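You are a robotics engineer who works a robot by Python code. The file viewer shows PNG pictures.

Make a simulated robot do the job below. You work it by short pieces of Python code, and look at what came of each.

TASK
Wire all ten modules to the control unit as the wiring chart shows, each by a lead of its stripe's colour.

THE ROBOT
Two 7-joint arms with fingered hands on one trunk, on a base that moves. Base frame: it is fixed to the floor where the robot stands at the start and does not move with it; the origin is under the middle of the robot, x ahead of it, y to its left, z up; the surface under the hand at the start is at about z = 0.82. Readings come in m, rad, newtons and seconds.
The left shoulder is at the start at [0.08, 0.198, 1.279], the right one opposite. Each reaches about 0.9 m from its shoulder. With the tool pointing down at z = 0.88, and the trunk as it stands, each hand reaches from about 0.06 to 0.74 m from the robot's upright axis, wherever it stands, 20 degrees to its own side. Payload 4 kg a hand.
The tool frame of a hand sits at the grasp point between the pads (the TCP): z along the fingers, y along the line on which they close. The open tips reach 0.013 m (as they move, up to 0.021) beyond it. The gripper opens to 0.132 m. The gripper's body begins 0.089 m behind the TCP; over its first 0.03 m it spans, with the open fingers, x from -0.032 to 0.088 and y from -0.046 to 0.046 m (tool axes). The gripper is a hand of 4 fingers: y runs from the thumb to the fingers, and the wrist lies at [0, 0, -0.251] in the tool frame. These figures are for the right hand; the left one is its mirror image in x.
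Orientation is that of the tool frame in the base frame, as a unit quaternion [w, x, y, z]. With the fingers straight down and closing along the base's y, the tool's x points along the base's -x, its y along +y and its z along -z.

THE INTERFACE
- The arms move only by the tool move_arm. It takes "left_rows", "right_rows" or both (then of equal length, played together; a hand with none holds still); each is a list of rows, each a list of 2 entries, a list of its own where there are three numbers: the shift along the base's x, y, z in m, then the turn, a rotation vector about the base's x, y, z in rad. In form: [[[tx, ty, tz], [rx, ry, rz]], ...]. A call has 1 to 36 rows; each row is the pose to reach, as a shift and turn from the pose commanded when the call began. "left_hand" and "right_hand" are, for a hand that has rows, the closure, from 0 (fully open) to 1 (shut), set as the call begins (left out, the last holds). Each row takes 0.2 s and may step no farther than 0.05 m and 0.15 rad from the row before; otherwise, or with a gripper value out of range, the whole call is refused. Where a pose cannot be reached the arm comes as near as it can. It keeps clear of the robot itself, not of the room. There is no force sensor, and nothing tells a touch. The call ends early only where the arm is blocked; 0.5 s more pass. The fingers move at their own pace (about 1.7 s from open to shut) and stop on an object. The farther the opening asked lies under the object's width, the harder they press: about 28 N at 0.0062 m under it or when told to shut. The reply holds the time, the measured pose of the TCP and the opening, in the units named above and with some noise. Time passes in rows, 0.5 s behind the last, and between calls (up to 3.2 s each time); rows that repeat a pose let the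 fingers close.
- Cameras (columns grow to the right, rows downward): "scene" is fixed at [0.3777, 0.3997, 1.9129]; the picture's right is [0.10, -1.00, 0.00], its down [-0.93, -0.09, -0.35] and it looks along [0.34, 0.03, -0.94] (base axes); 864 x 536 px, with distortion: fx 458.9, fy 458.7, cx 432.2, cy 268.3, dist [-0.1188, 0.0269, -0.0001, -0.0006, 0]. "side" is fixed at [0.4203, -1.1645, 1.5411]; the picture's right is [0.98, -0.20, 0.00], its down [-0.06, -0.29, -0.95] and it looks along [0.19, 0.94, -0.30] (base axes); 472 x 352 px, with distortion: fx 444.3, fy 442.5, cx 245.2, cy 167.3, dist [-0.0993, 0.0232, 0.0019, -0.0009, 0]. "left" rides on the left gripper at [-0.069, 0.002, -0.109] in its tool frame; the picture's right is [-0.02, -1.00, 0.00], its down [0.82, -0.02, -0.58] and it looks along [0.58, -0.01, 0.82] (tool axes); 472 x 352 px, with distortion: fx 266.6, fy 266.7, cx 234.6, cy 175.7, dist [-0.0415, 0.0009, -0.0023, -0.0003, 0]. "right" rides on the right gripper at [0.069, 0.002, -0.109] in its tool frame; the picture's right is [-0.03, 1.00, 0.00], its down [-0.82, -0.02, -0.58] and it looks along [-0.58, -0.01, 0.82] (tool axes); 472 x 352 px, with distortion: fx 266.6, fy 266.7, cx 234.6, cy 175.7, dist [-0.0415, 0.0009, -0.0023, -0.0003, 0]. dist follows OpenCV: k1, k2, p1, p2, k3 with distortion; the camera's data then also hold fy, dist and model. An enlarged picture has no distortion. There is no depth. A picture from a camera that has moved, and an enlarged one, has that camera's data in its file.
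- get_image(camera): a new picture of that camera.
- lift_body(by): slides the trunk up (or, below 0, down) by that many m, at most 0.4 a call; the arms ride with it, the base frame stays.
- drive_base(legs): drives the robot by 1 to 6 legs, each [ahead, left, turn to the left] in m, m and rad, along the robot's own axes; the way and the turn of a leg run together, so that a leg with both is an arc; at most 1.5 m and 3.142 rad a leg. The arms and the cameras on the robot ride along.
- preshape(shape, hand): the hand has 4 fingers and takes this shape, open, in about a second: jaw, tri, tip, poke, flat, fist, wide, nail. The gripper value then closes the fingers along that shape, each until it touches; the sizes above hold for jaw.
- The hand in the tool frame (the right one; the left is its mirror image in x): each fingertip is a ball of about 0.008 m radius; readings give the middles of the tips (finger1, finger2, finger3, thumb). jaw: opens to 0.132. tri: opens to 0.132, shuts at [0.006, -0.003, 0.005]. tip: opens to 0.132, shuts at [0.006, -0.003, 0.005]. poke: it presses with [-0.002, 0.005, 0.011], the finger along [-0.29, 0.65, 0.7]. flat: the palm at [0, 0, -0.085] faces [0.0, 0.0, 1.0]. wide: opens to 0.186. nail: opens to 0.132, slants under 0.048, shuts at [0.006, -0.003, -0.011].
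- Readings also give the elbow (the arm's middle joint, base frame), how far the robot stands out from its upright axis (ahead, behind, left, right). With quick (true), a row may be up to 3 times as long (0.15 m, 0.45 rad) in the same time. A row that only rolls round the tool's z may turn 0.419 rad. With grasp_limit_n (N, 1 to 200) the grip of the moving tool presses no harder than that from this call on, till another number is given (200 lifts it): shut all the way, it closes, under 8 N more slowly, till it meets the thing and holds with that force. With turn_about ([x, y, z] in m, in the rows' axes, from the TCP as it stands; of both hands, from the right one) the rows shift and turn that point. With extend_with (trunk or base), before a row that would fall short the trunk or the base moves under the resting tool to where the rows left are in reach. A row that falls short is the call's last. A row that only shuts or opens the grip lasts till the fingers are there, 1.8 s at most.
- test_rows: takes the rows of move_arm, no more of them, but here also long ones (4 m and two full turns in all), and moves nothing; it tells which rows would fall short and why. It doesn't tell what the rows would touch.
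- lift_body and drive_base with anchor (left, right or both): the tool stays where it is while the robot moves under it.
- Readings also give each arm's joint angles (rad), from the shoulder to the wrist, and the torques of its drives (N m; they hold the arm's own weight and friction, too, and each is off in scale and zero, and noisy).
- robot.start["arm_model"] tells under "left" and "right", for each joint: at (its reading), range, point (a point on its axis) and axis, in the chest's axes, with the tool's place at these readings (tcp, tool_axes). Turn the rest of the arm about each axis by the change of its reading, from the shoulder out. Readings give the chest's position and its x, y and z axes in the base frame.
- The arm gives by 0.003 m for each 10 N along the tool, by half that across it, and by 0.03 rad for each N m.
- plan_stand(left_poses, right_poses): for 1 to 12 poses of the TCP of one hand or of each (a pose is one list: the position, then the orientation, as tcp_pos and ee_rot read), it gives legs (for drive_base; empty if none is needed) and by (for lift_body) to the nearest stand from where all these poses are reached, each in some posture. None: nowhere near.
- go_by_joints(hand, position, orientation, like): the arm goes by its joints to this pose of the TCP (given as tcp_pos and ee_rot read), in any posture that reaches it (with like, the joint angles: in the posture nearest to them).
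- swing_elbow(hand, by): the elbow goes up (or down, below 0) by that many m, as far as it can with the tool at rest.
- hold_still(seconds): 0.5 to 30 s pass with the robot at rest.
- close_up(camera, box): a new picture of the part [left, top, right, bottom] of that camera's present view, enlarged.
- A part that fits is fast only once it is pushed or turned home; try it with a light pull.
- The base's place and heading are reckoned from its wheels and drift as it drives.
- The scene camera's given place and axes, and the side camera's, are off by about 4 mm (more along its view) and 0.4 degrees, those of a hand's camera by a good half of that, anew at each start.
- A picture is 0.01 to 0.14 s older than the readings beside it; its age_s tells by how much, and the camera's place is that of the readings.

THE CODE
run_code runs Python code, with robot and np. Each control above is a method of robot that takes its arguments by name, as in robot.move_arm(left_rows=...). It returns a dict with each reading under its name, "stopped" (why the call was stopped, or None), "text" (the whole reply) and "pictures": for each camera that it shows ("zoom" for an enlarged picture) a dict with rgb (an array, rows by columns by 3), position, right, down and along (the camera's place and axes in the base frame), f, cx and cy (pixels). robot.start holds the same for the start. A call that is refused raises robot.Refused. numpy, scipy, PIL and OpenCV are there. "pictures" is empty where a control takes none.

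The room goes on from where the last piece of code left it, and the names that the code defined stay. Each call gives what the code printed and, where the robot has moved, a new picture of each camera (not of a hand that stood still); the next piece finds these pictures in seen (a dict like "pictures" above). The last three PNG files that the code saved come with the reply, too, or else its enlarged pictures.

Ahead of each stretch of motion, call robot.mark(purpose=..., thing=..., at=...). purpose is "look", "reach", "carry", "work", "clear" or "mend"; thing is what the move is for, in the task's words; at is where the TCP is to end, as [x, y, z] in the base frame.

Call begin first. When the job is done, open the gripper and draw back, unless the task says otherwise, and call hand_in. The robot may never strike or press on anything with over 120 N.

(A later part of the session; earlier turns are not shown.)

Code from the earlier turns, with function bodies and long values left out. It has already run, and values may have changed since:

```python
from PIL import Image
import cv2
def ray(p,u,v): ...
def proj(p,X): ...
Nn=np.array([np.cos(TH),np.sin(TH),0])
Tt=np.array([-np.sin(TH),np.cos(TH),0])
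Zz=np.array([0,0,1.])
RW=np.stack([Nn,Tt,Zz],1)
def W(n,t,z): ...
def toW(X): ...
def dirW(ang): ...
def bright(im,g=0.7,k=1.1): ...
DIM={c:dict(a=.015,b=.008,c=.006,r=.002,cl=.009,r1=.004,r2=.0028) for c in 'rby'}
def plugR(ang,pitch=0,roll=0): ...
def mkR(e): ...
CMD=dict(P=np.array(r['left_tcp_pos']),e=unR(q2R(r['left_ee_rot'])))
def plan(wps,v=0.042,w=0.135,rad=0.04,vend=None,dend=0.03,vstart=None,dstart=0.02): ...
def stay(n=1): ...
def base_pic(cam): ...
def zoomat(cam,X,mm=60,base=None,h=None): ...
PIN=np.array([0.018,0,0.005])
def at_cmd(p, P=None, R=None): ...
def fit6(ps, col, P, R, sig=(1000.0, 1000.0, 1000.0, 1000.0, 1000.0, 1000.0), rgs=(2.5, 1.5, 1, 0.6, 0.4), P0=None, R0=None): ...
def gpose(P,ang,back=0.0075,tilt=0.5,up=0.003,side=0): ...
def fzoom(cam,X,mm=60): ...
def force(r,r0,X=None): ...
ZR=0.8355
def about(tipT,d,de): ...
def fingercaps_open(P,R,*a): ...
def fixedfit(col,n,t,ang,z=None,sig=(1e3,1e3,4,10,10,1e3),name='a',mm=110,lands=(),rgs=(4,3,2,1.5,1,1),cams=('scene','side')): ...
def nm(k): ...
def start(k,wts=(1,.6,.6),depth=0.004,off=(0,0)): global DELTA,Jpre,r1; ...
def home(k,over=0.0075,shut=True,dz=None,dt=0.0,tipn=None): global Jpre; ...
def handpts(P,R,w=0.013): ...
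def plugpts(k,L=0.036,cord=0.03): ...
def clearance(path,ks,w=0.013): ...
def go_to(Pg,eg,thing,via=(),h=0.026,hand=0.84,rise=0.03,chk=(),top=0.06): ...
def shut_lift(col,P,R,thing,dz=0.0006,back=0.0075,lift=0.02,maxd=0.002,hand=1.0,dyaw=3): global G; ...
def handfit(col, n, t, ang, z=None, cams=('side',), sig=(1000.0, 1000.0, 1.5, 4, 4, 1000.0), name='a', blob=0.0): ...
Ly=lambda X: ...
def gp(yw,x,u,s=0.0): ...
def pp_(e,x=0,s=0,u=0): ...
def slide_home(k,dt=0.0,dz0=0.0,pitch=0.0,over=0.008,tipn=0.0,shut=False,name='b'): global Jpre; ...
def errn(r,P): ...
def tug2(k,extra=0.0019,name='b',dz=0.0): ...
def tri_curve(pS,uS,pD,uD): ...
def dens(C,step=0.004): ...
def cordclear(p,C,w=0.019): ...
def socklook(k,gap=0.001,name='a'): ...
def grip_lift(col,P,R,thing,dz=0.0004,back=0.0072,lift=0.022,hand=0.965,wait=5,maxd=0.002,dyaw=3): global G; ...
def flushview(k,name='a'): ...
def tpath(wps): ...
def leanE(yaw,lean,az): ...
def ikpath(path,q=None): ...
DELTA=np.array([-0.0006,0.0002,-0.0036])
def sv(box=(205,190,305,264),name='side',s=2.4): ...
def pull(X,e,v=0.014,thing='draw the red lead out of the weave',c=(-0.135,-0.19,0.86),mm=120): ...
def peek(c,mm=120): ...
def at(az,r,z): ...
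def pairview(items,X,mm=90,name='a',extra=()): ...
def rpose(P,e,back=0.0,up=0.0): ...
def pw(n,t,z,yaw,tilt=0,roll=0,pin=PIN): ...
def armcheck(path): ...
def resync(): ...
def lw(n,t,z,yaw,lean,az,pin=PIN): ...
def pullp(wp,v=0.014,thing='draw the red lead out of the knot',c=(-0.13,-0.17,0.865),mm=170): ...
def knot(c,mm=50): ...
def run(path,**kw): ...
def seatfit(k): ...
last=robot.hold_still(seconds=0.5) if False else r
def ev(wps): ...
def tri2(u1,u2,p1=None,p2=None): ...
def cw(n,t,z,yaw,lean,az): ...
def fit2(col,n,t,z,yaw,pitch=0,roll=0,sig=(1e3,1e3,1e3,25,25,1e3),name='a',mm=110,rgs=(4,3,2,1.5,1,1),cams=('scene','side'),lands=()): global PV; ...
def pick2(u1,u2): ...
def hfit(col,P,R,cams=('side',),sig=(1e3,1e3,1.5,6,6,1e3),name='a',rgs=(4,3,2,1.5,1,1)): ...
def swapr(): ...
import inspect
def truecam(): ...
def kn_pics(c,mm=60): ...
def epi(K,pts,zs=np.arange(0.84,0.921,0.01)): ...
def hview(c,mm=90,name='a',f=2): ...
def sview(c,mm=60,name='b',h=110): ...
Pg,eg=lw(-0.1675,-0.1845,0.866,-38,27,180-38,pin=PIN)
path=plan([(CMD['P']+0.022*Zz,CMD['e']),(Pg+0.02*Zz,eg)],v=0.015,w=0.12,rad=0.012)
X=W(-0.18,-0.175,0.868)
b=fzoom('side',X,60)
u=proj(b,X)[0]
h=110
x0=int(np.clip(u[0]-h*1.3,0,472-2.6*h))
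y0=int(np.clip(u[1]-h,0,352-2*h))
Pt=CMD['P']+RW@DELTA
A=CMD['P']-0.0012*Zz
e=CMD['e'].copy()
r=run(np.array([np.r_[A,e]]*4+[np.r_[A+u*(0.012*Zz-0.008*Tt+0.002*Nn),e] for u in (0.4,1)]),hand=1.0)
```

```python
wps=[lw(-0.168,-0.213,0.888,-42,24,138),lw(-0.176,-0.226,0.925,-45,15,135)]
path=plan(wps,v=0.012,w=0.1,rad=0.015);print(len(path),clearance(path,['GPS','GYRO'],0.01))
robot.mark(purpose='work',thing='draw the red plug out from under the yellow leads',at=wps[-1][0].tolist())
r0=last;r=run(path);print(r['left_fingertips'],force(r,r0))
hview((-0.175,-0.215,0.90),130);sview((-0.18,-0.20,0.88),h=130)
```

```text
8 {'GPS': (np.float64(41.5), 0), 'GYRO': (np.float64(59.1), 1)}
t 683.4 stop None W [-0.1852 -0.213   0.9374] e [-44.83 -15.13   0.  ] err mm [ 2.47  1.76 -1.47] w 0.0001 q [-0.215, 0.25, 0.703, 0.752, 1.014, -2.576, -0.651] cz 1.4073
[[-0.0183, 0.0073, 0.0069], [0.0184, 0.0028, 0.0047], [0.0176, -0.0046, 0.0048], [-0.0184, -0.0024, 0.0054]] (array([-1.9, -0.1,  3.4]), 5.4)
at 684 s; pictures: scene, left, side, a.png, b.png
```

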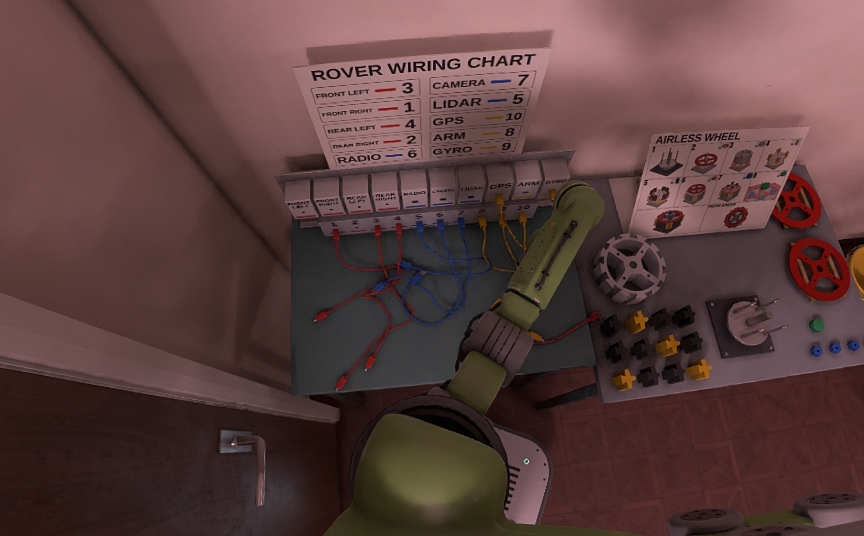

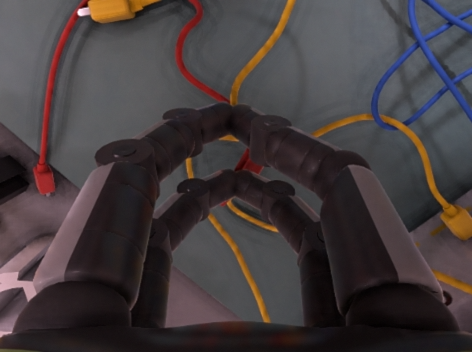

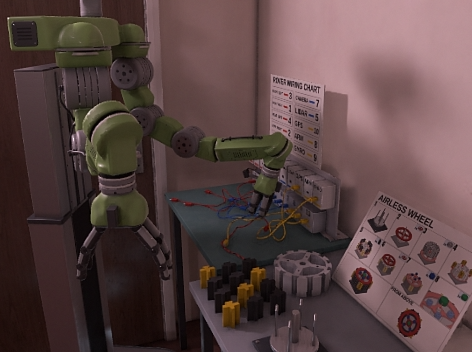

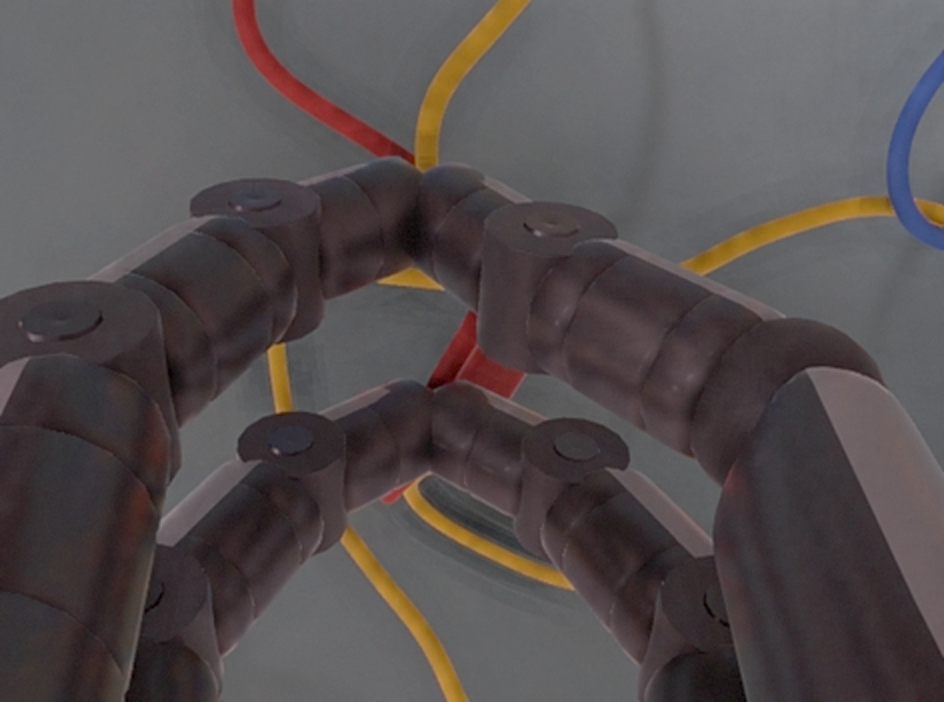

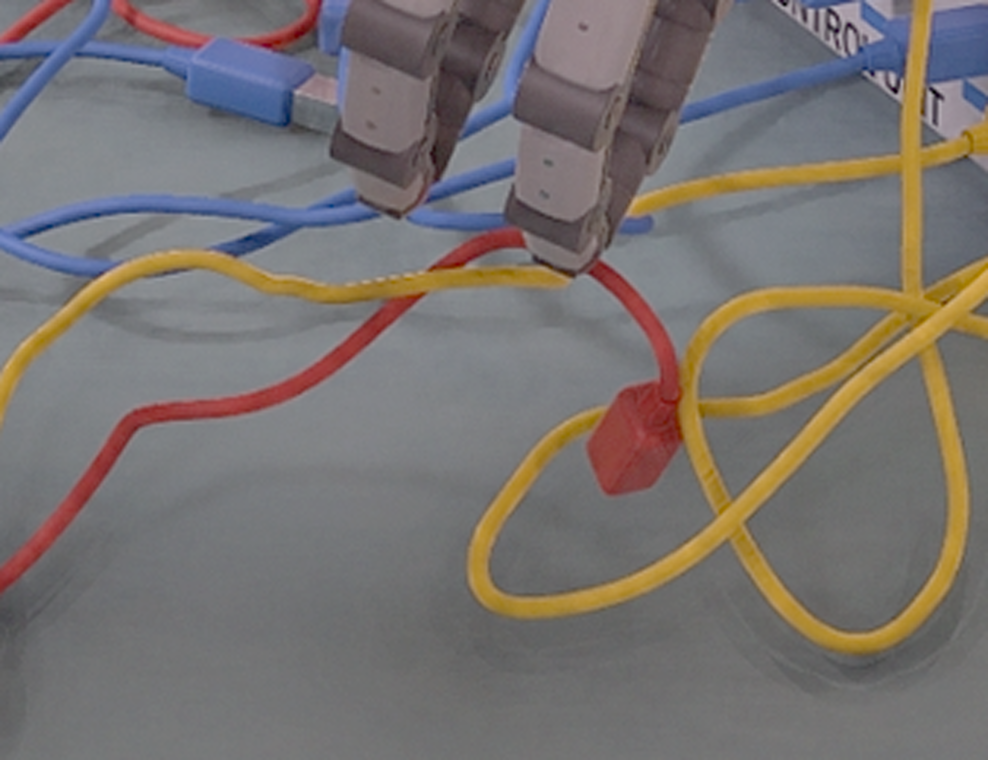

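```python
wps=[lw(-0.185,-0.232,0.95,-42,5,138),lw(-0.20,-0.228,0.972,-35,-5,145)]
path=plan(wps,v=0.015,w=0.1,rad=0.015);print(len(path),clearance(path,['GPS','GYRO'],0.01))
r0=last;r=run(path);print(r['left_fingertips'],force(r,r0))
hview((-0.19,-0.215,0.93),200);sview((-0.19,-0.20,0.90),h=150)
```

```text
7 {'GPS': (np.float64(76.9), 0), 'GYRO': (np.float64(89.8), 0)}
t 688.1 stop None W [-0.2134 -0.2161  0.9794] e [-34.85   5.06  -0.12] err mm [ 1.88  1.48 -0.4 ] w 0.0001 q [-0.246, -0.201, 0.932, 1.251, 0.923, -2.426, -0.555] cz 1.4075
[[-0.0183, 0.0073, 0.0069], [0.0184, 0.0028, 0.0047], [0.0176, -0.0046, 0.0048], [-0.0184, -0.0024, 0.0054]] (array([ 2.3, -1. , -4.4]), 5.2)
at 689 s; pictures: scene, left, side, a.png, b.png
```

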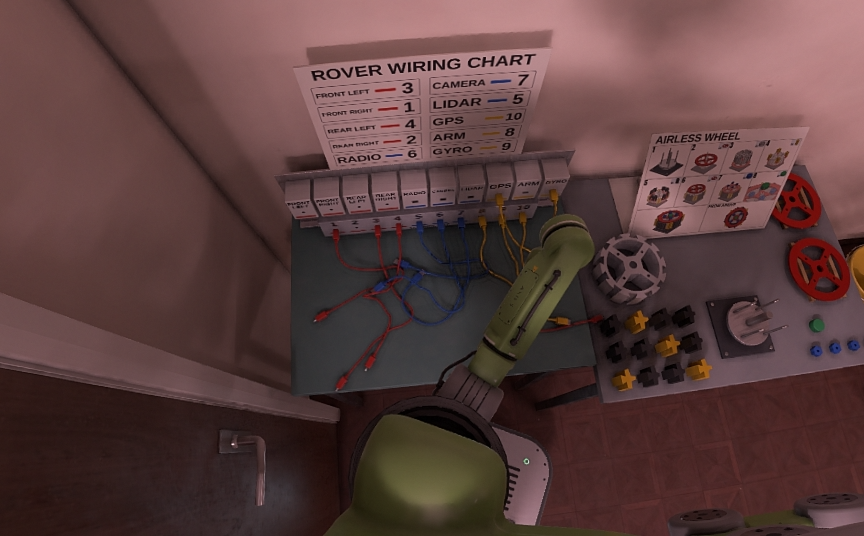

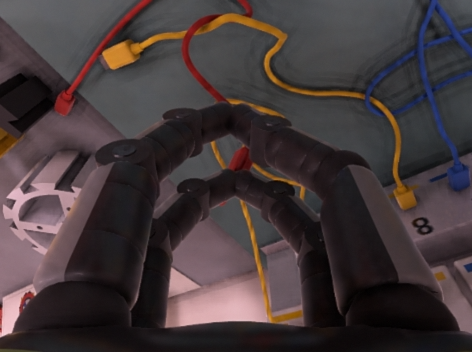

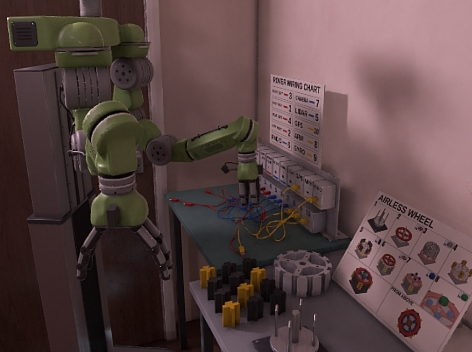

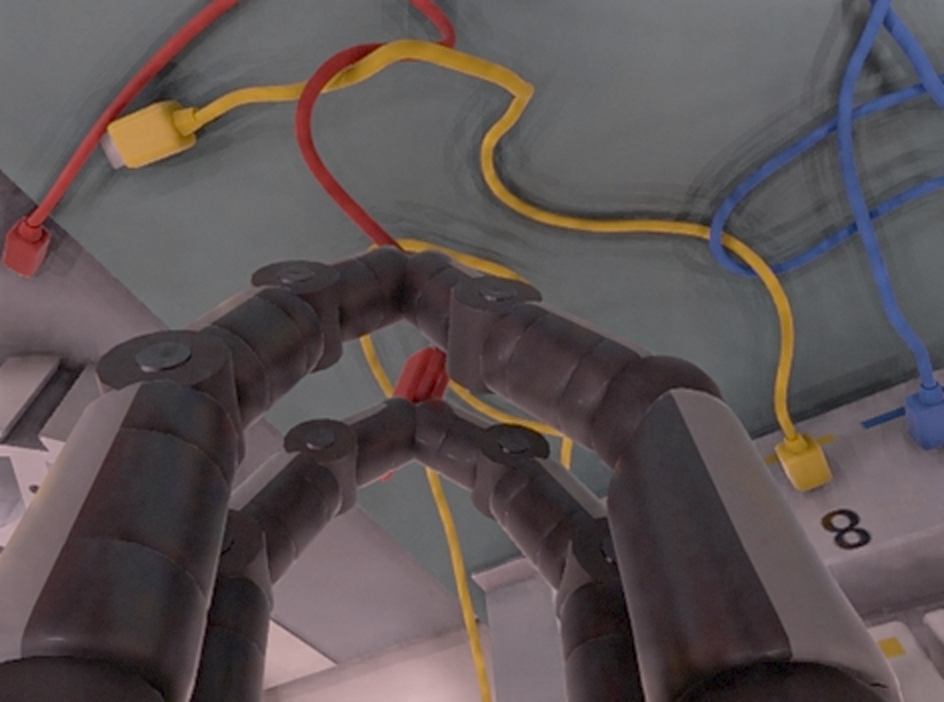

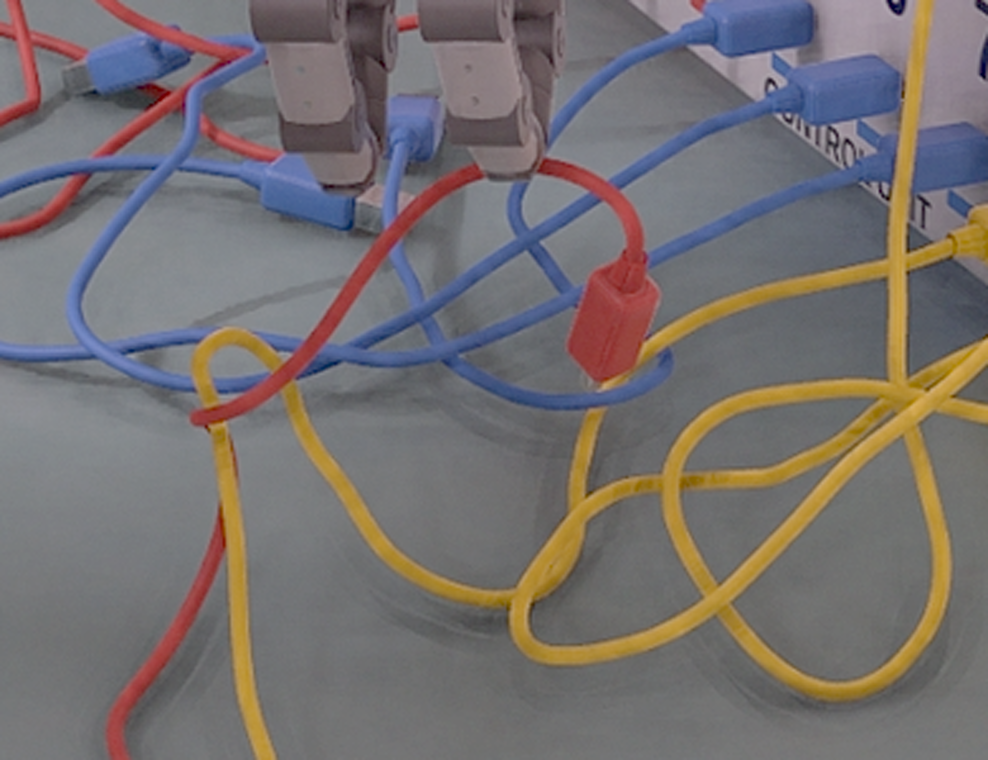

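```python
for (n,t,yaw) in [(-0.30,-0.14,70),(-0.30,-0.10,70),(-0.30,-0.05,70),(-0.30,0.0,70),(-0.28,-0.08,60),(-0.33,-0.12,80),(-0.33,-0.05,80)]:
    wps=[lw(-0.30,-0.2,0.97,0,15,135),lw(n,t,0.92,yaw,10,135),pw(n,t,0.8445,yaw)]
    path=plan(wps);A=armcheck(path);Q=ikpath(path)
    print(n,t,yaw,A[-1].round(3),A[:,0].min().round(3),Q[-1][0].round(2),round(Q[-1][1],4))
```

```text
-0.3 -0.14 70 [-0.021  0.224 -0.133] -0.021 [-0.28 -0.65  1.15  1.06  0.61 -1.9   0.99] 0.0001
-0.3 -0.1 70 [-0.035  0.216 -0.123] -0.035 [-0.18 -0.74  1.14  1.16  0.61 -1.9   0.89] 0.0001
-0.3 -0.05 70 [-0.047  0.198 -0.113] -0.047 [-0.02 -0.83  1.11  1.28  0.61 -1.9   0.73] 0.0001
-0.3 0.0 70 [-0.05   0.175 -0.108] -0.054 [ 0.16 -0.87  1.06  1.37  0.62 -1.91  0.55] 0.0001
-0.28 -0.08 60 [-0.031  0.205 -0.128] -0.031 [-0.08 -0.7   1.07  1.21  0.63 -1.93  0.64] 0.0002
-0.33 -0.12 80 [-0.039  0.231 -0.116] -0.039 [-0.29 -0.81  1.22  1.13  0.59 -1.86  1.16] 0.0001
-0.33 -0.05 80 [-0.058  0.206 -0.099] -0.06 [-0.08 -0.94  1.17  1.31  0.59 -1.85  0.94] 0.0001
at 689 s; pictures: none, as the robot has not moved
```

```python
wps=[lw(-0.30,-0.205,0.962,15,10,135),lw(-0.305,-0.11,0.945,62,20,115),lw(-0.28,-0.085,0.905,70,25,105),lw(-0.292,-0.135,0.872,70,18,100)]
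path=plan(wps,v=0.03,rad=0.04,vend=0.012);A=armcheck(path);print(len(path),A[:,0].min().round(3),A[A[:,0].argmin()].round(3))
robot.mark(purpose='carry',thing='the freed red end to a clear spot on the table',at=wps[-1][0].tolist())
r=run(path);print(r['left_fingertips'])
hview((-0.28,-0.11,0.85),200);sview((-0.28,-0.16,0.86),h=150)
```

```text
22 -0.012 [-0.012  0.228 -0.138]
t 694.1 stop None W [-0.2968 -0.1529  0.8763] e [68.66 15.56  9.26] err mm [ 1.52 -0.07 -0.02] w 0.0001 q [-0.384, -0.428, 1.248, 0.707, 0.635, -2.246, 1.276] cz 1.4069
[[-0.0183, 0.0073, 0.0069], [0.0184, 0.0028, 0.0047], [0.018, -0.0041, 0.0048], [-0.0184, -0.0024, 0.0054]]
at 695 s; pictures: scene, left, side, a.png, b.png
```

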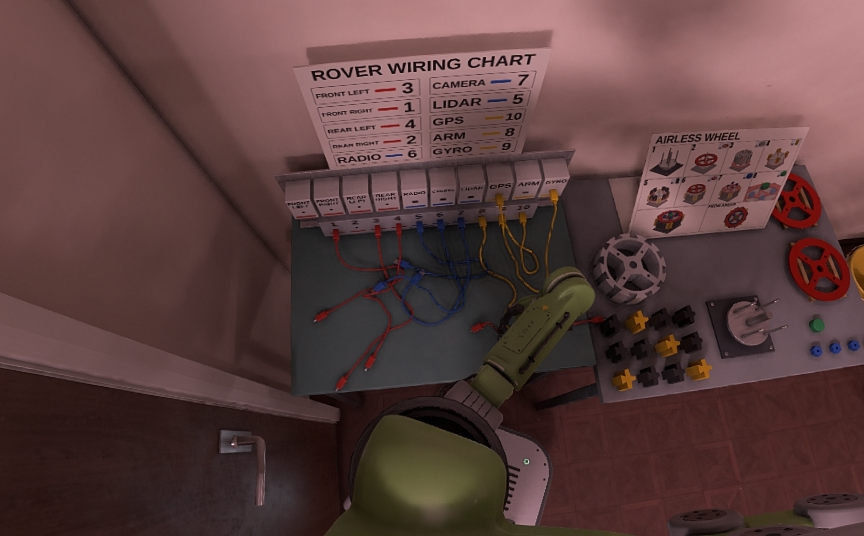

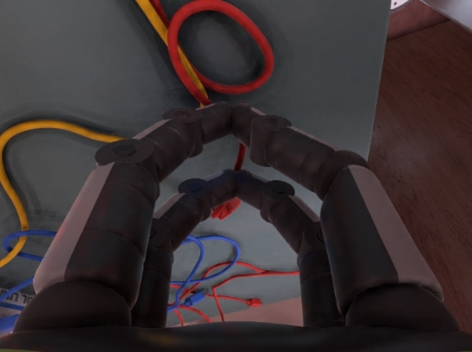

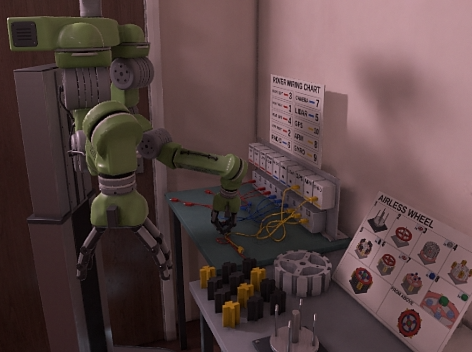

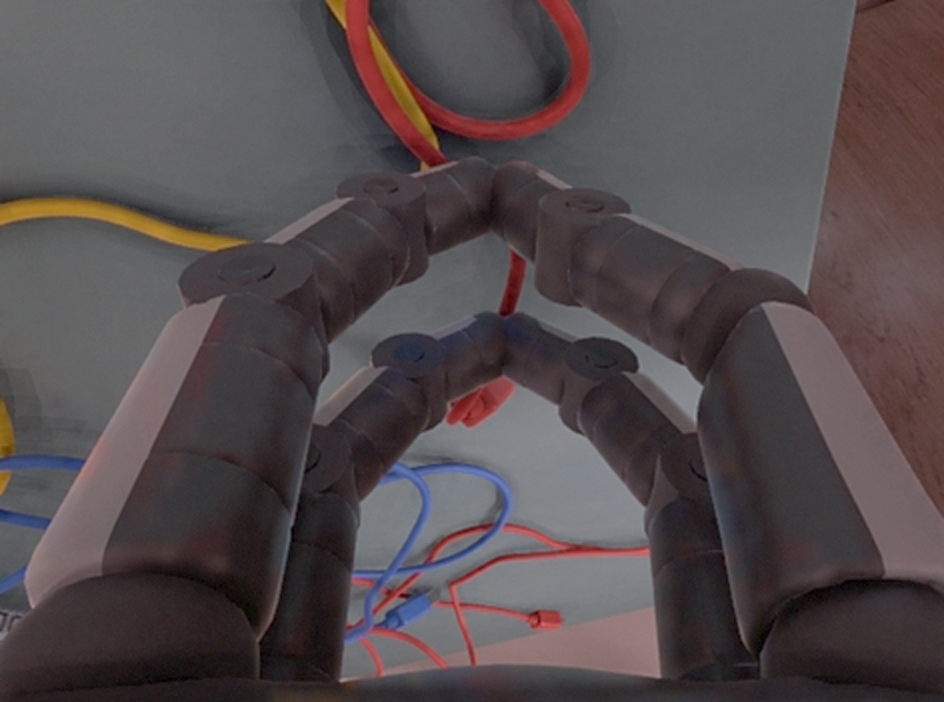

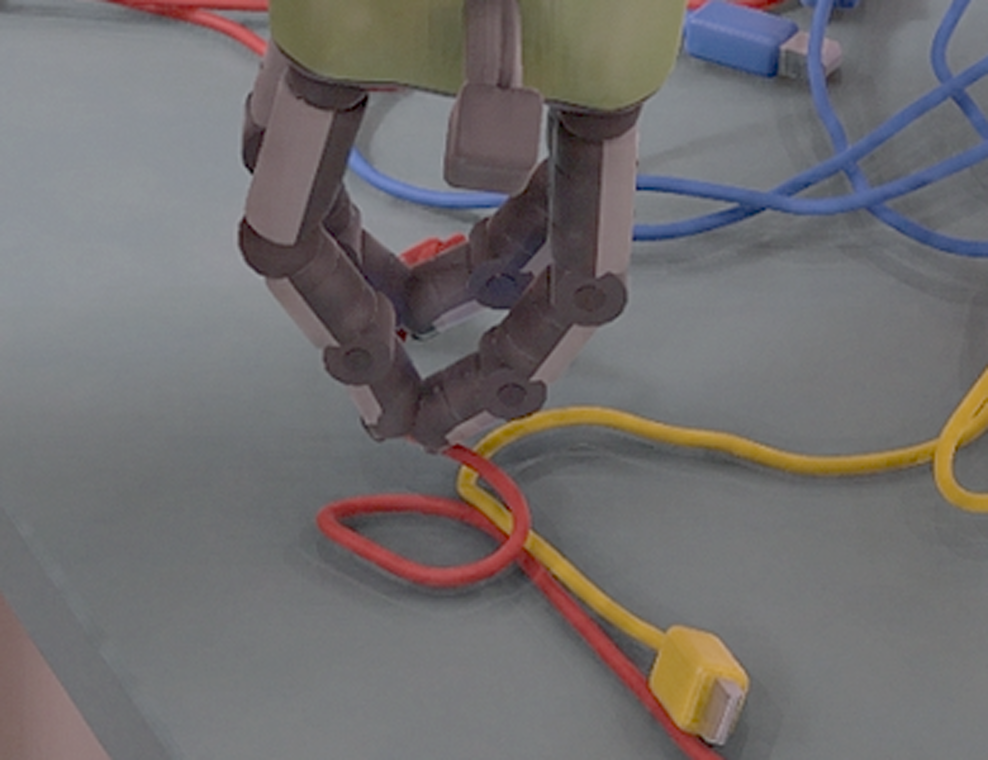

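```python
X=W(-0.28,-0.10,0.85);b=fzoom('scene',X,60);u=proj(b,X)[0];im=bright(b['rgb'],.5);h=150;x0=int(max(0,u[0]-h*1.5));y0=int(max(0,u[1]-h));Image.fromarray(cv2.resize(im[y0:y0+2*h,x0:x0+3*h],None,fx=2.5,fy=2.5,interpolation=cv2.INTER_CUBIC)).save('c.png')
hview((-0.28,-0.09,0.85),70)
sview((-0.27,-0.33,0.85),h=150)
```

```text
at 698 s; pictures: c.png, a.png, b.png
```

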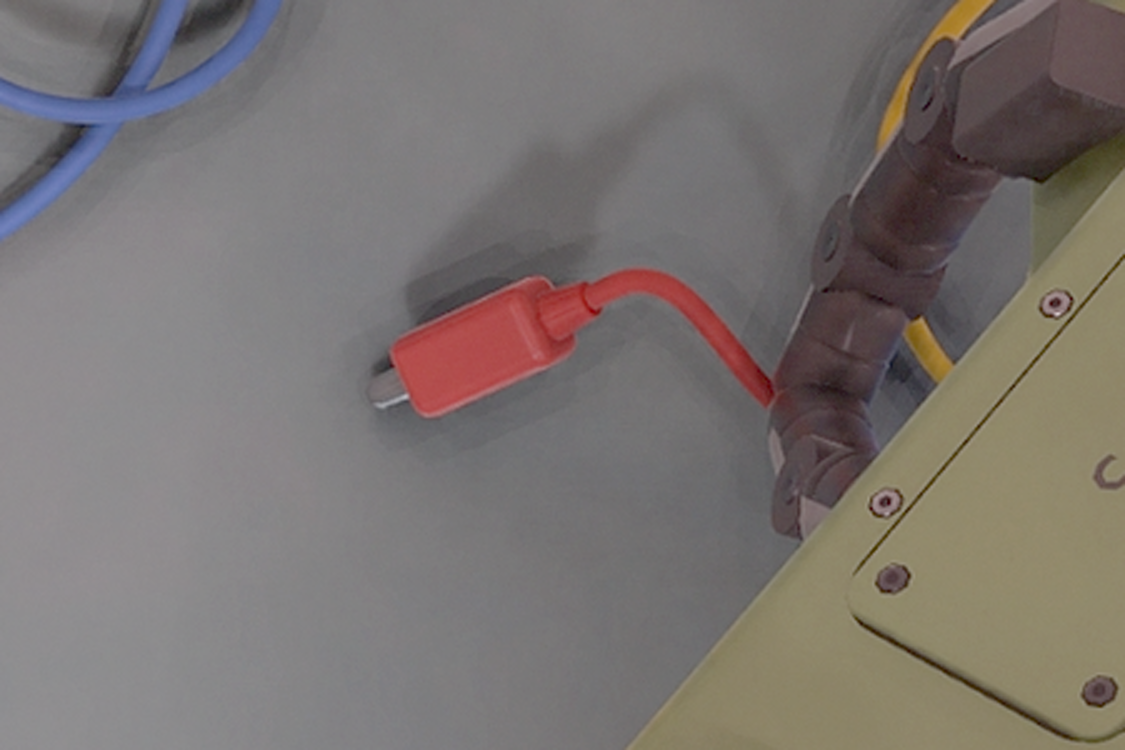

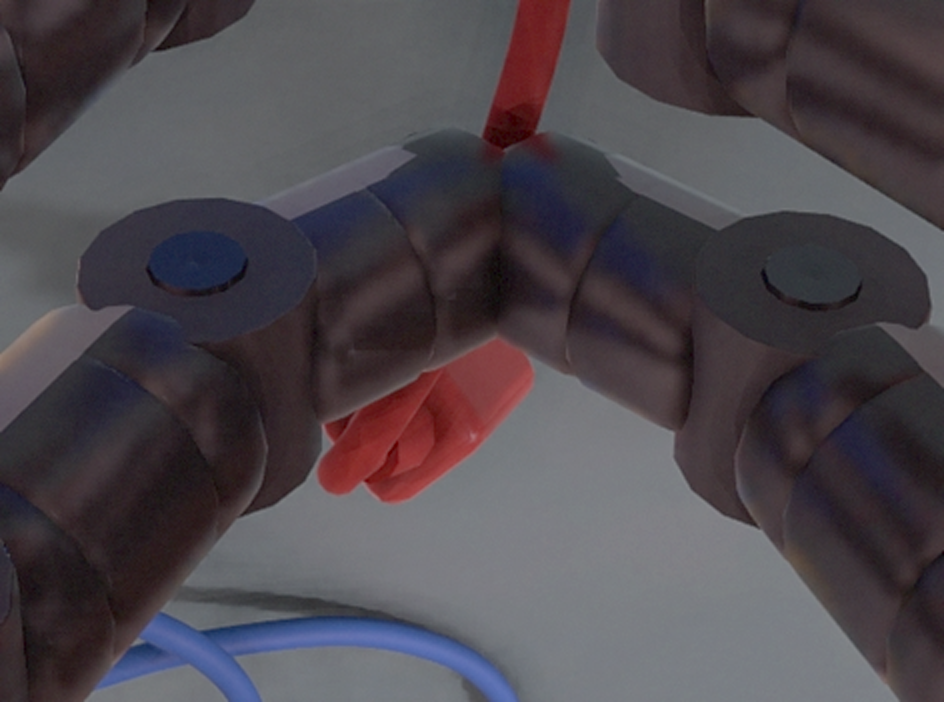

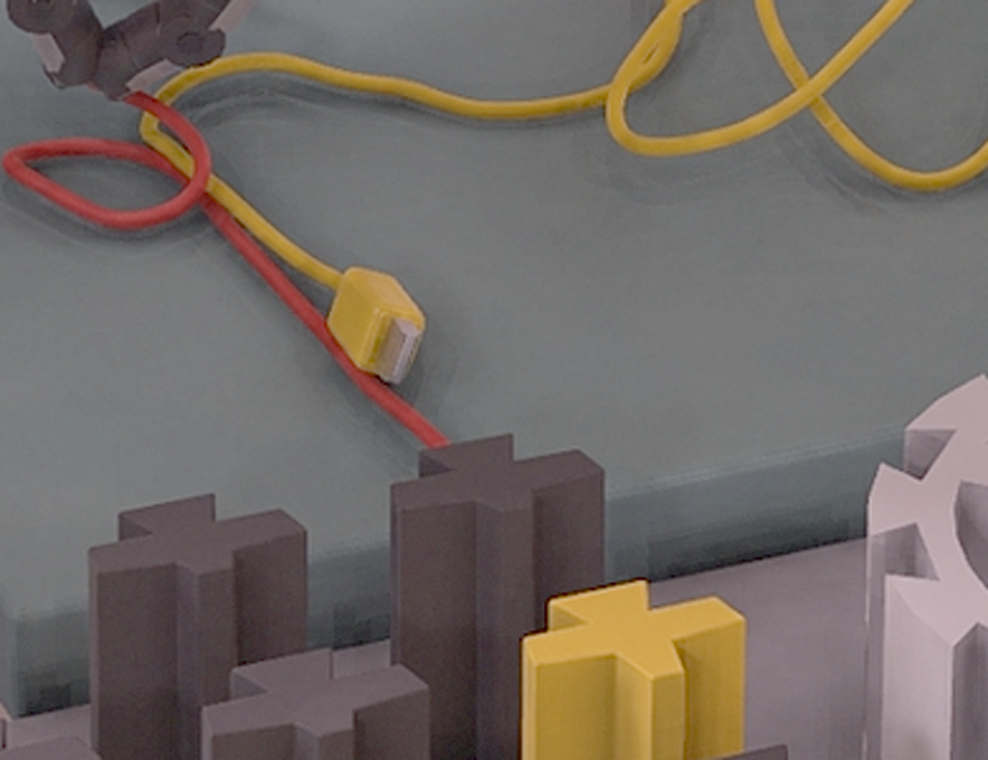

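```python
wps=[lw(-0.292,-0.145,0.856,74,0,100)]
path=plan(wps,v=0.012);r=run(path,quiet=True)
Pg,eg=gpose(W(-0.283,-0.092,0.8417+0.004),100)
robot.mark(purpose='reach',thing='red plug for port 2',at=Pg.tolist())
path=np.r_[stay(2),plan([(CMD['P']+0.028*Zz,CMD['e']),(Pg+0.034*Zz,eg)],v=0.025,rad=0.02)];A=armcheck(path);print(A[-1],len(path))
r=run(path,hand=0.84)
hview((-0.28,-0.10,0.845),130);sview((-0.28,-0.13,0.86),h=150)
```

```text
[-0.0358  0.2104 -0.1232] 9
[[-0.034  0.214 -0.124]
 [-0.035  0.211 -0.123]
 [-0.036  0.21  -0.123]] [6 7 8]
Traceback (most recent call last):
  File "code322", line 6, in <module>
    r=run(path,hand=0.84)
  File "code221", line 4, in run
    if bad.any() and not kw.pop('force_',False): print(A[bad].round(3),np.where(bad)[0]);raise RuntimeError('upper arm near the trunk')
                                                                                         ^^^^^^^^^^^^^^^^^^^^^^^^^^^^^^^^^^^^^^^^^^^^^^
RuntimeError: upper arm near the trunk
at 702 s; pictures: scene, left, side
```

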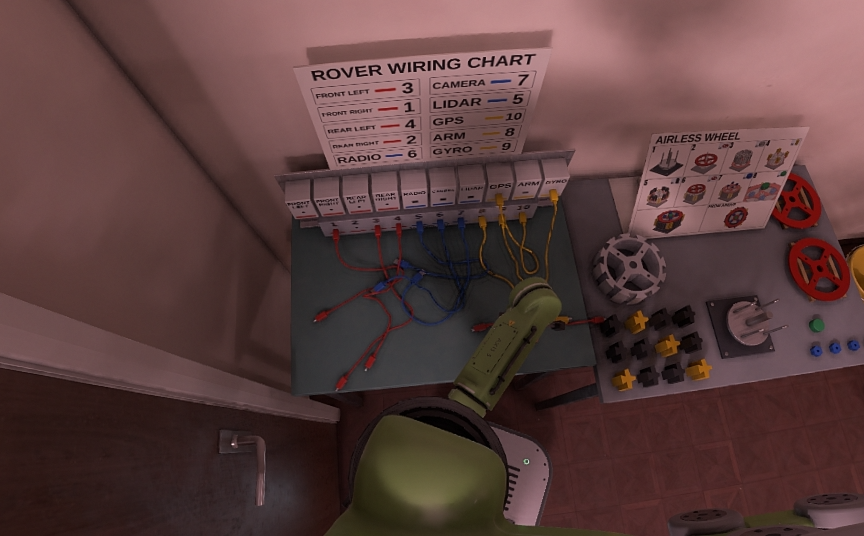

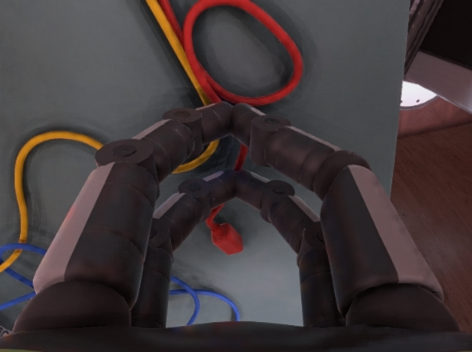

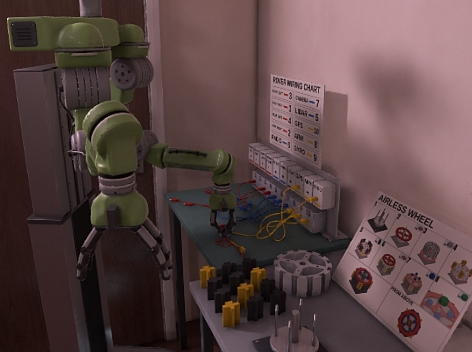

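```python
robot.mark(purpose='carry',thing='the freed red end to a clear spot on the table',at=lw(-0.270,-0.145,0.858,62,0,100)[0].tolist())
r=run(plan([lw(-0.270,-0.145,0.858,62,0,100)],v=0.012),quiet=True)
Pg,eg=gpose(W(-0.262,-0.098,0.8417+0.004),100)
robot.mark(purpose='reach',thing='red plug for port 2',at=Pg.tolist())
path=np.r_[stay(2),plan([(CMD['P']+0.028*Zz,CMD['e']),(Pg+0.034*Zz,eg)],v=0.025,rad=0.02)];A=armcheck(path);print(A[-1],len(path))
r=run(path,hand=0.84)
hview((-0.265,-0.10,0.845),130);sview((-0.28,-0.13,0.86),h=150)
```

```text
[-0.0242  0.207  -0.1331] 10
t 705.9 stop None W [-0.2572 -0.1219  0.8866] e [100.16   0.41   0.  ] err mm [ 0.33  1.25 -0.94] w 0.0215 q [-0.11, -0.667, 1.33, 0.942, 0.641, -1.965, 1.381] cz 1.4069
at 706 s; pictures: scene, left, side, a.png, b.png
```

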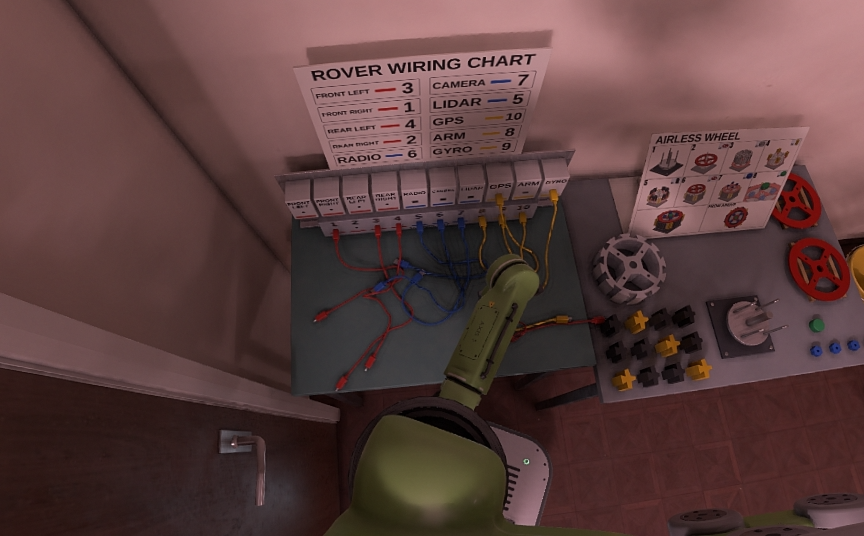

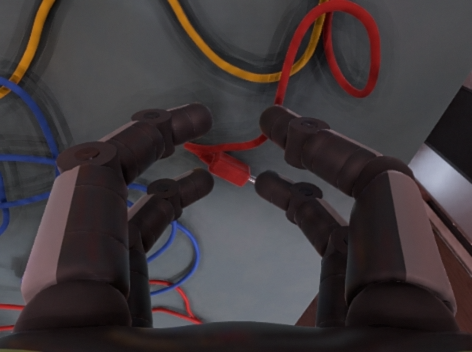

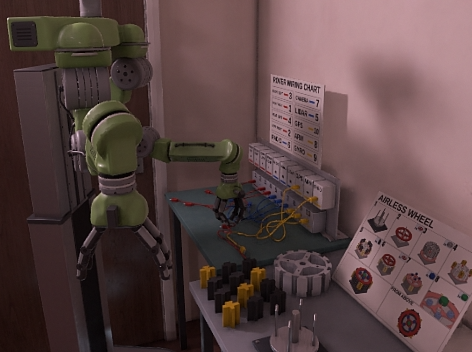

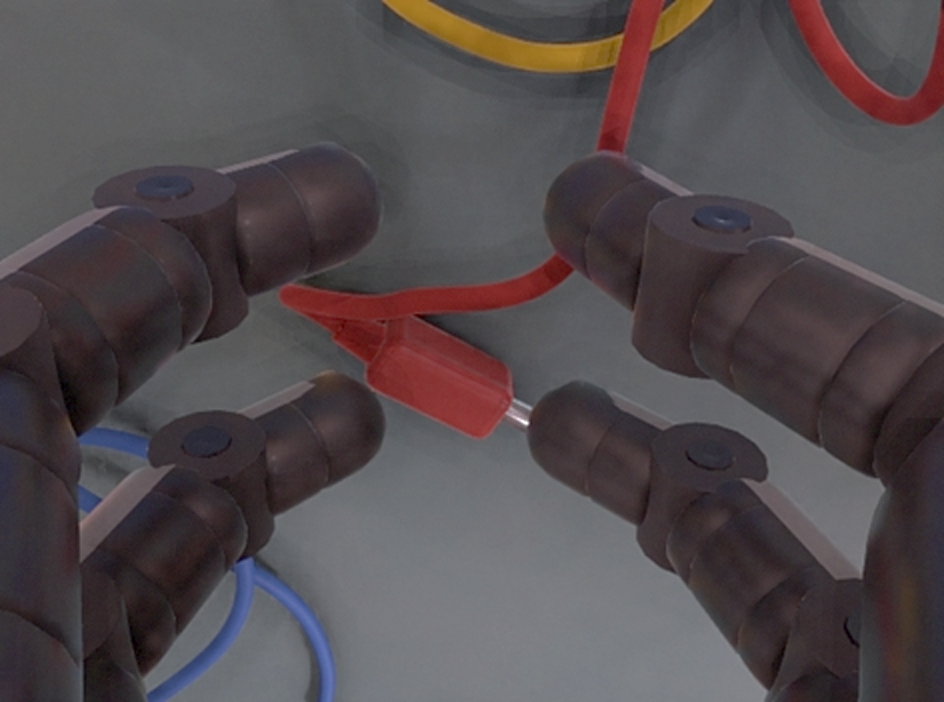

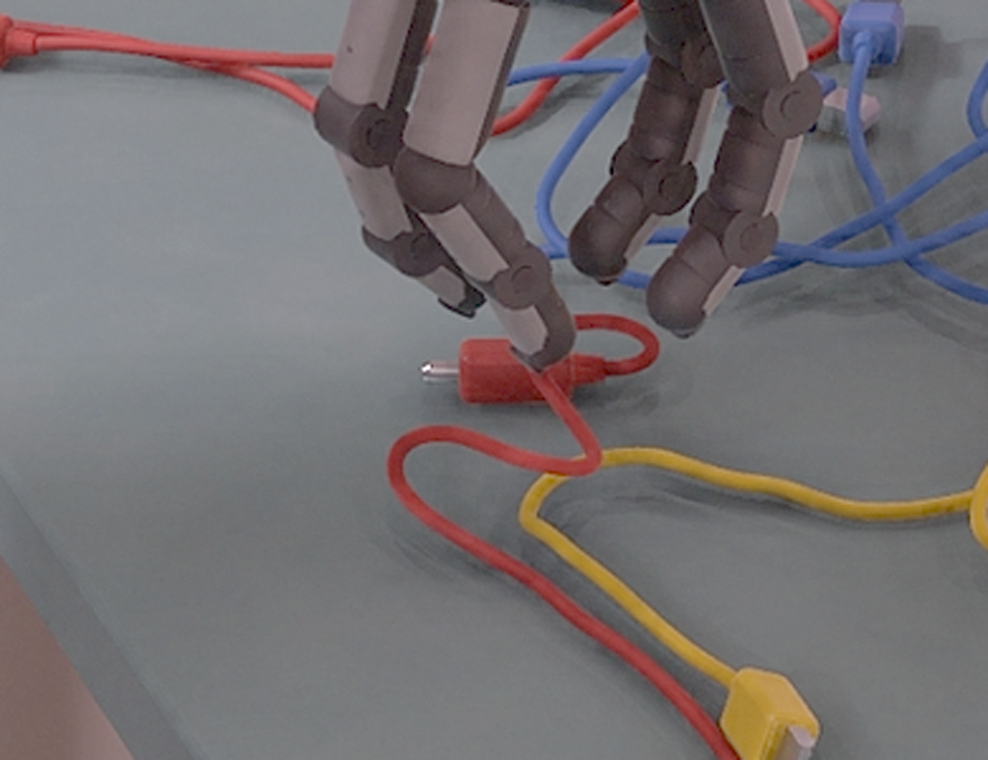

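```python
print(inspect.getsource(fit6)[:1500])
best=None
for sw in (0,1):
    if sw: swapr()
    Pq,Rq=hfit('r',W(-0.266,-0.094,ZR+DIM['r']['c']),plugR(152,0,0),cams=('side',),sig=(1e3,1e3,1.5,6,8,1e3),name='a' if sw==0 else 'b',rgs=(6,4,3,2,1.5,1,1))
swapr();print(DIM['r'])
```

```text
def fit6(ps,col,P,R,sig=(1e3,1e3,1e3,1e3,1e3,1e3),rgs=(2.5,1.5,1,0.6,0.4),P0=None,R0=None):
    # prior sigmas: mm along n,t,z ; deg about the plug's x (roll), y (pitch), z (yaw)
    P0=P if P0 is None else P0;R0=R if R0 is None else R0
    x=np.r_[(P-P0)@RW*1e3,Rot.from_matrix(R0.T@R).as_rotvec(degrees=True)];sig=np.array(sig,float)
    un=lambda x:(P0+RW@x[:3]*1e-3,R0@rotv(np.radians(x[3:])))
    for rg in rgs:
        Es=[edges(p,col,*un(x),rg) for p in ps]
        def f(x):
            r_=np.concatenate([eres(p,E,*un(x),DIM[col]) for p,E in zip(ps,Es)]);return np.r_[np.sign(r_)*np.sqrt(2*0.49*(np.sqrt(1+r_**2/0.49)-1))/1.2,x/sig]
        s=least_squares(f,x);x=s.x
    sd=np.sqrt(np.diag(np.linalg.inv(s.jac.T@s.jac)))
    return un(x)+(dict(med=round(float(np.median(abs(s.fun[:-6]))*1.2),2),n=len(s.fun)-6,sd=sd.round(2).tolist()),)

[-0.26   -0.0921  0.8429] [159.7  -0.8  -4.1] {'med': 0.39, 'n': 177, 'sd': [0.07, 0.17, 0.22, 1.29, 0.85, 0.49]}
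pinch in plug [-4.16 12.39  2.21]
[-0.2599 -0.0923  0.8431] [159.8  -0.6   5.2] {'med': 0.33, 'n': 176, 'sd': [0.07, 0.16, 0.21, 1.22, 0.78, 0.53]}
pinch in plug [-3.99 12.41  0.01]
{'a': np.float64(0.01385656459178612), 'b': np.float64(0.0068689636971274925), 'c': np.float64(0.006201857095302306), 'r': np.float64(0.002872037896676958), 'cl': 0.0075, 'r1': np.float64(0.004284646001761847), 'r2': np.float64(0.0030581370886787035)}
at 706 s; pictures: a.png, b.png
```

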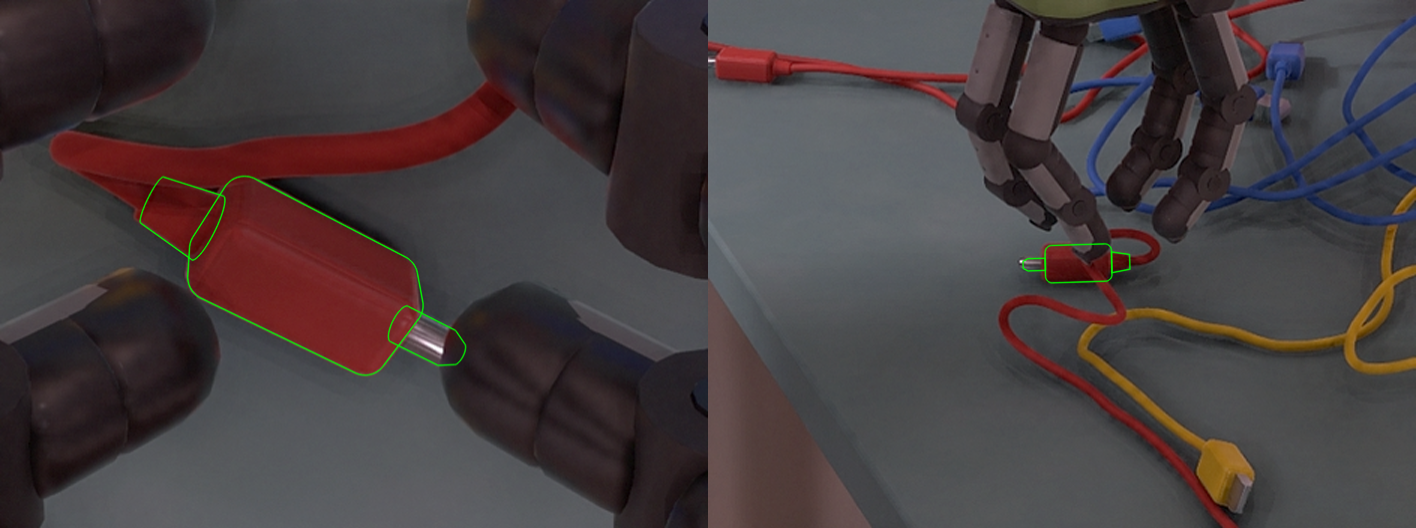

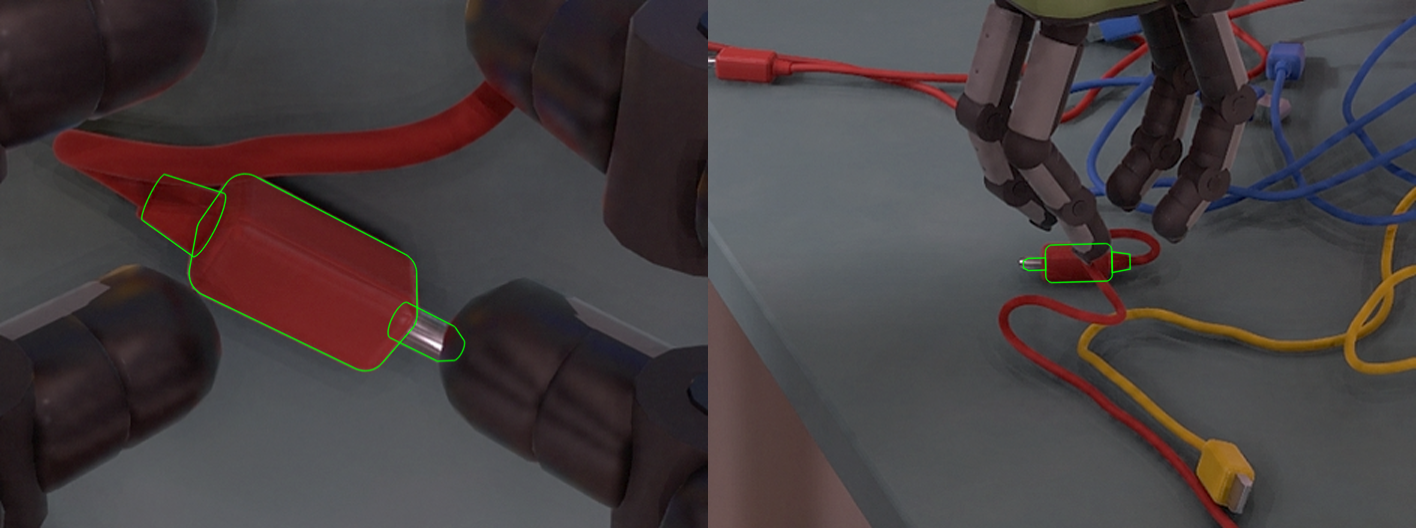

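```python
Pt=CMD['P']+RW@DELTA;Rt=mkR(CMD['e']);b=at_cmd(base_pic('left'),Pt,Rt);Pq=W(-0.26,-0.0922,0.843);Rq=plugR(160)
ph=at_cmd(zoomat('left',W(-0.262,-0.11,0.85),110,b),Pt,Rt);psd=fzoom('side',W(-0.262,-0.11,0.85),60)
def redmask(p):
    a=p['rgb'].astype(float);return (a[...,0]>1.9*a[...,1])&(a[...,0]>1.9*a[...,2])&(a[...,0]>25)
Image.fromarray(cv2.resize(bright(ph['rgb'],.6),None,fx=2,fy=2,interpolation=cv2.INTER_CUBIC)).save('a.png')
def epi2(pa,fa,pts,pb,c,h=70,zs=np.arange(0.84,0.881,0.005),name='b'):
    u=proj(pb,W(*c))[0];x0=int(u[0]-1.3*h);y0=int(u[1]-h);f=400/h
    im=np.ascontiguousarray(cv2.resize(bright(pb['rgb'],.5)[y0:y0+2*h,x0:x0+int(2.6*h)],None,fx=f,fy=f,interpolation=cv2.INTER_CUBIC));out=[]
    for i,u in enumerate(pts):
        o,d=ray(pa,*((np.array(u)+0.5)/fa-0.5));X=[o+d*(z-o[2])/d[2] for z in zs];out.append(lambda z,o=o,d=d:o+d*(z-o[2])/d[2])
        uu=[(proj(pb,x)[0]-[x0,y0]+0.5)*f-0.5 for x in X]
        for z,v in zip(zs,uu): cv2.circle(im,(int(v[0]),int(v[1])),3 if round(z*200)%2==0 else 1,(255,255,255) if round(z*100)%2==0 else (0,255,255),-1)
        cv2.putText(im,str(i),(int(uu[-1][0])-5,int(uu[-1][1])-8),0,0.6,(255,255,255),2)
    Image.fromarray(im).save(name+'.png');return out
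m=redmask(ph);print(m.sum())
```

```text
9417
at 706 s; pictures: a.png
```

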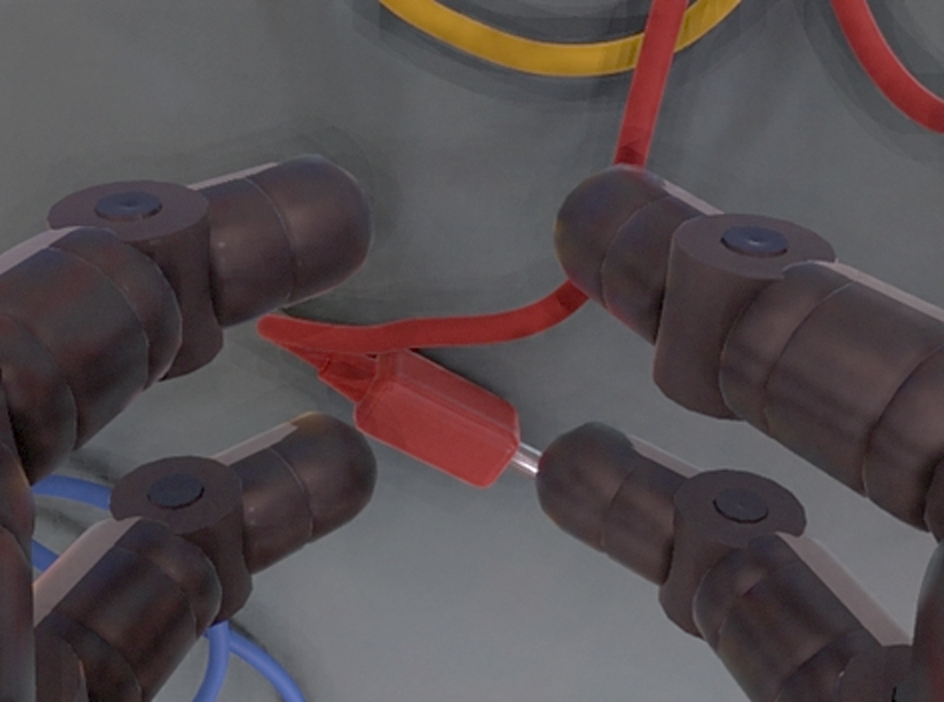

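```python
F=epi2(ph,2,[(275,326),(320,338),(365,340),(430,331),(500,327),(565,300),(632,150),(665,20)],psd,(-0.262,-0.115,0.855),h=55)
for i in range(8):
    print(i,[ (Rq.T@(F[i](z)-Pq)*1e3).round(0)[:2].tolist() for z in (0.85,0.86,0.87)])
```

```text
0 [[-33.0, 6.0], [-34.0, 11.0], [-35.0, 17.0]]
1 [[-26.0, 7.0], [-28.0, 13.0], [-29.0, 19.0]]
2 [[-20.0, 11.0], [-22.0, 16.0], [-24.0, 22.0]]
3 [[-12.0, 17.0], [-15.0, 22.0], [-17.0, 27.0]]
4 [[-3.0, 24.0], [-6.0, 28.0], [-10.0, 33.0]]
5 [[3.0, 33.0], [-1.0, 37.0], [-4.0, 41.0]]
6 [[-3.0, 57.0], [-6.0, 59.0], [-9.0, 62.0]]
7 [[-9.0, 73.0], [-12.0, 75.0], [-15.0, 76.0]]
at 706 s; pictures: b.png
```

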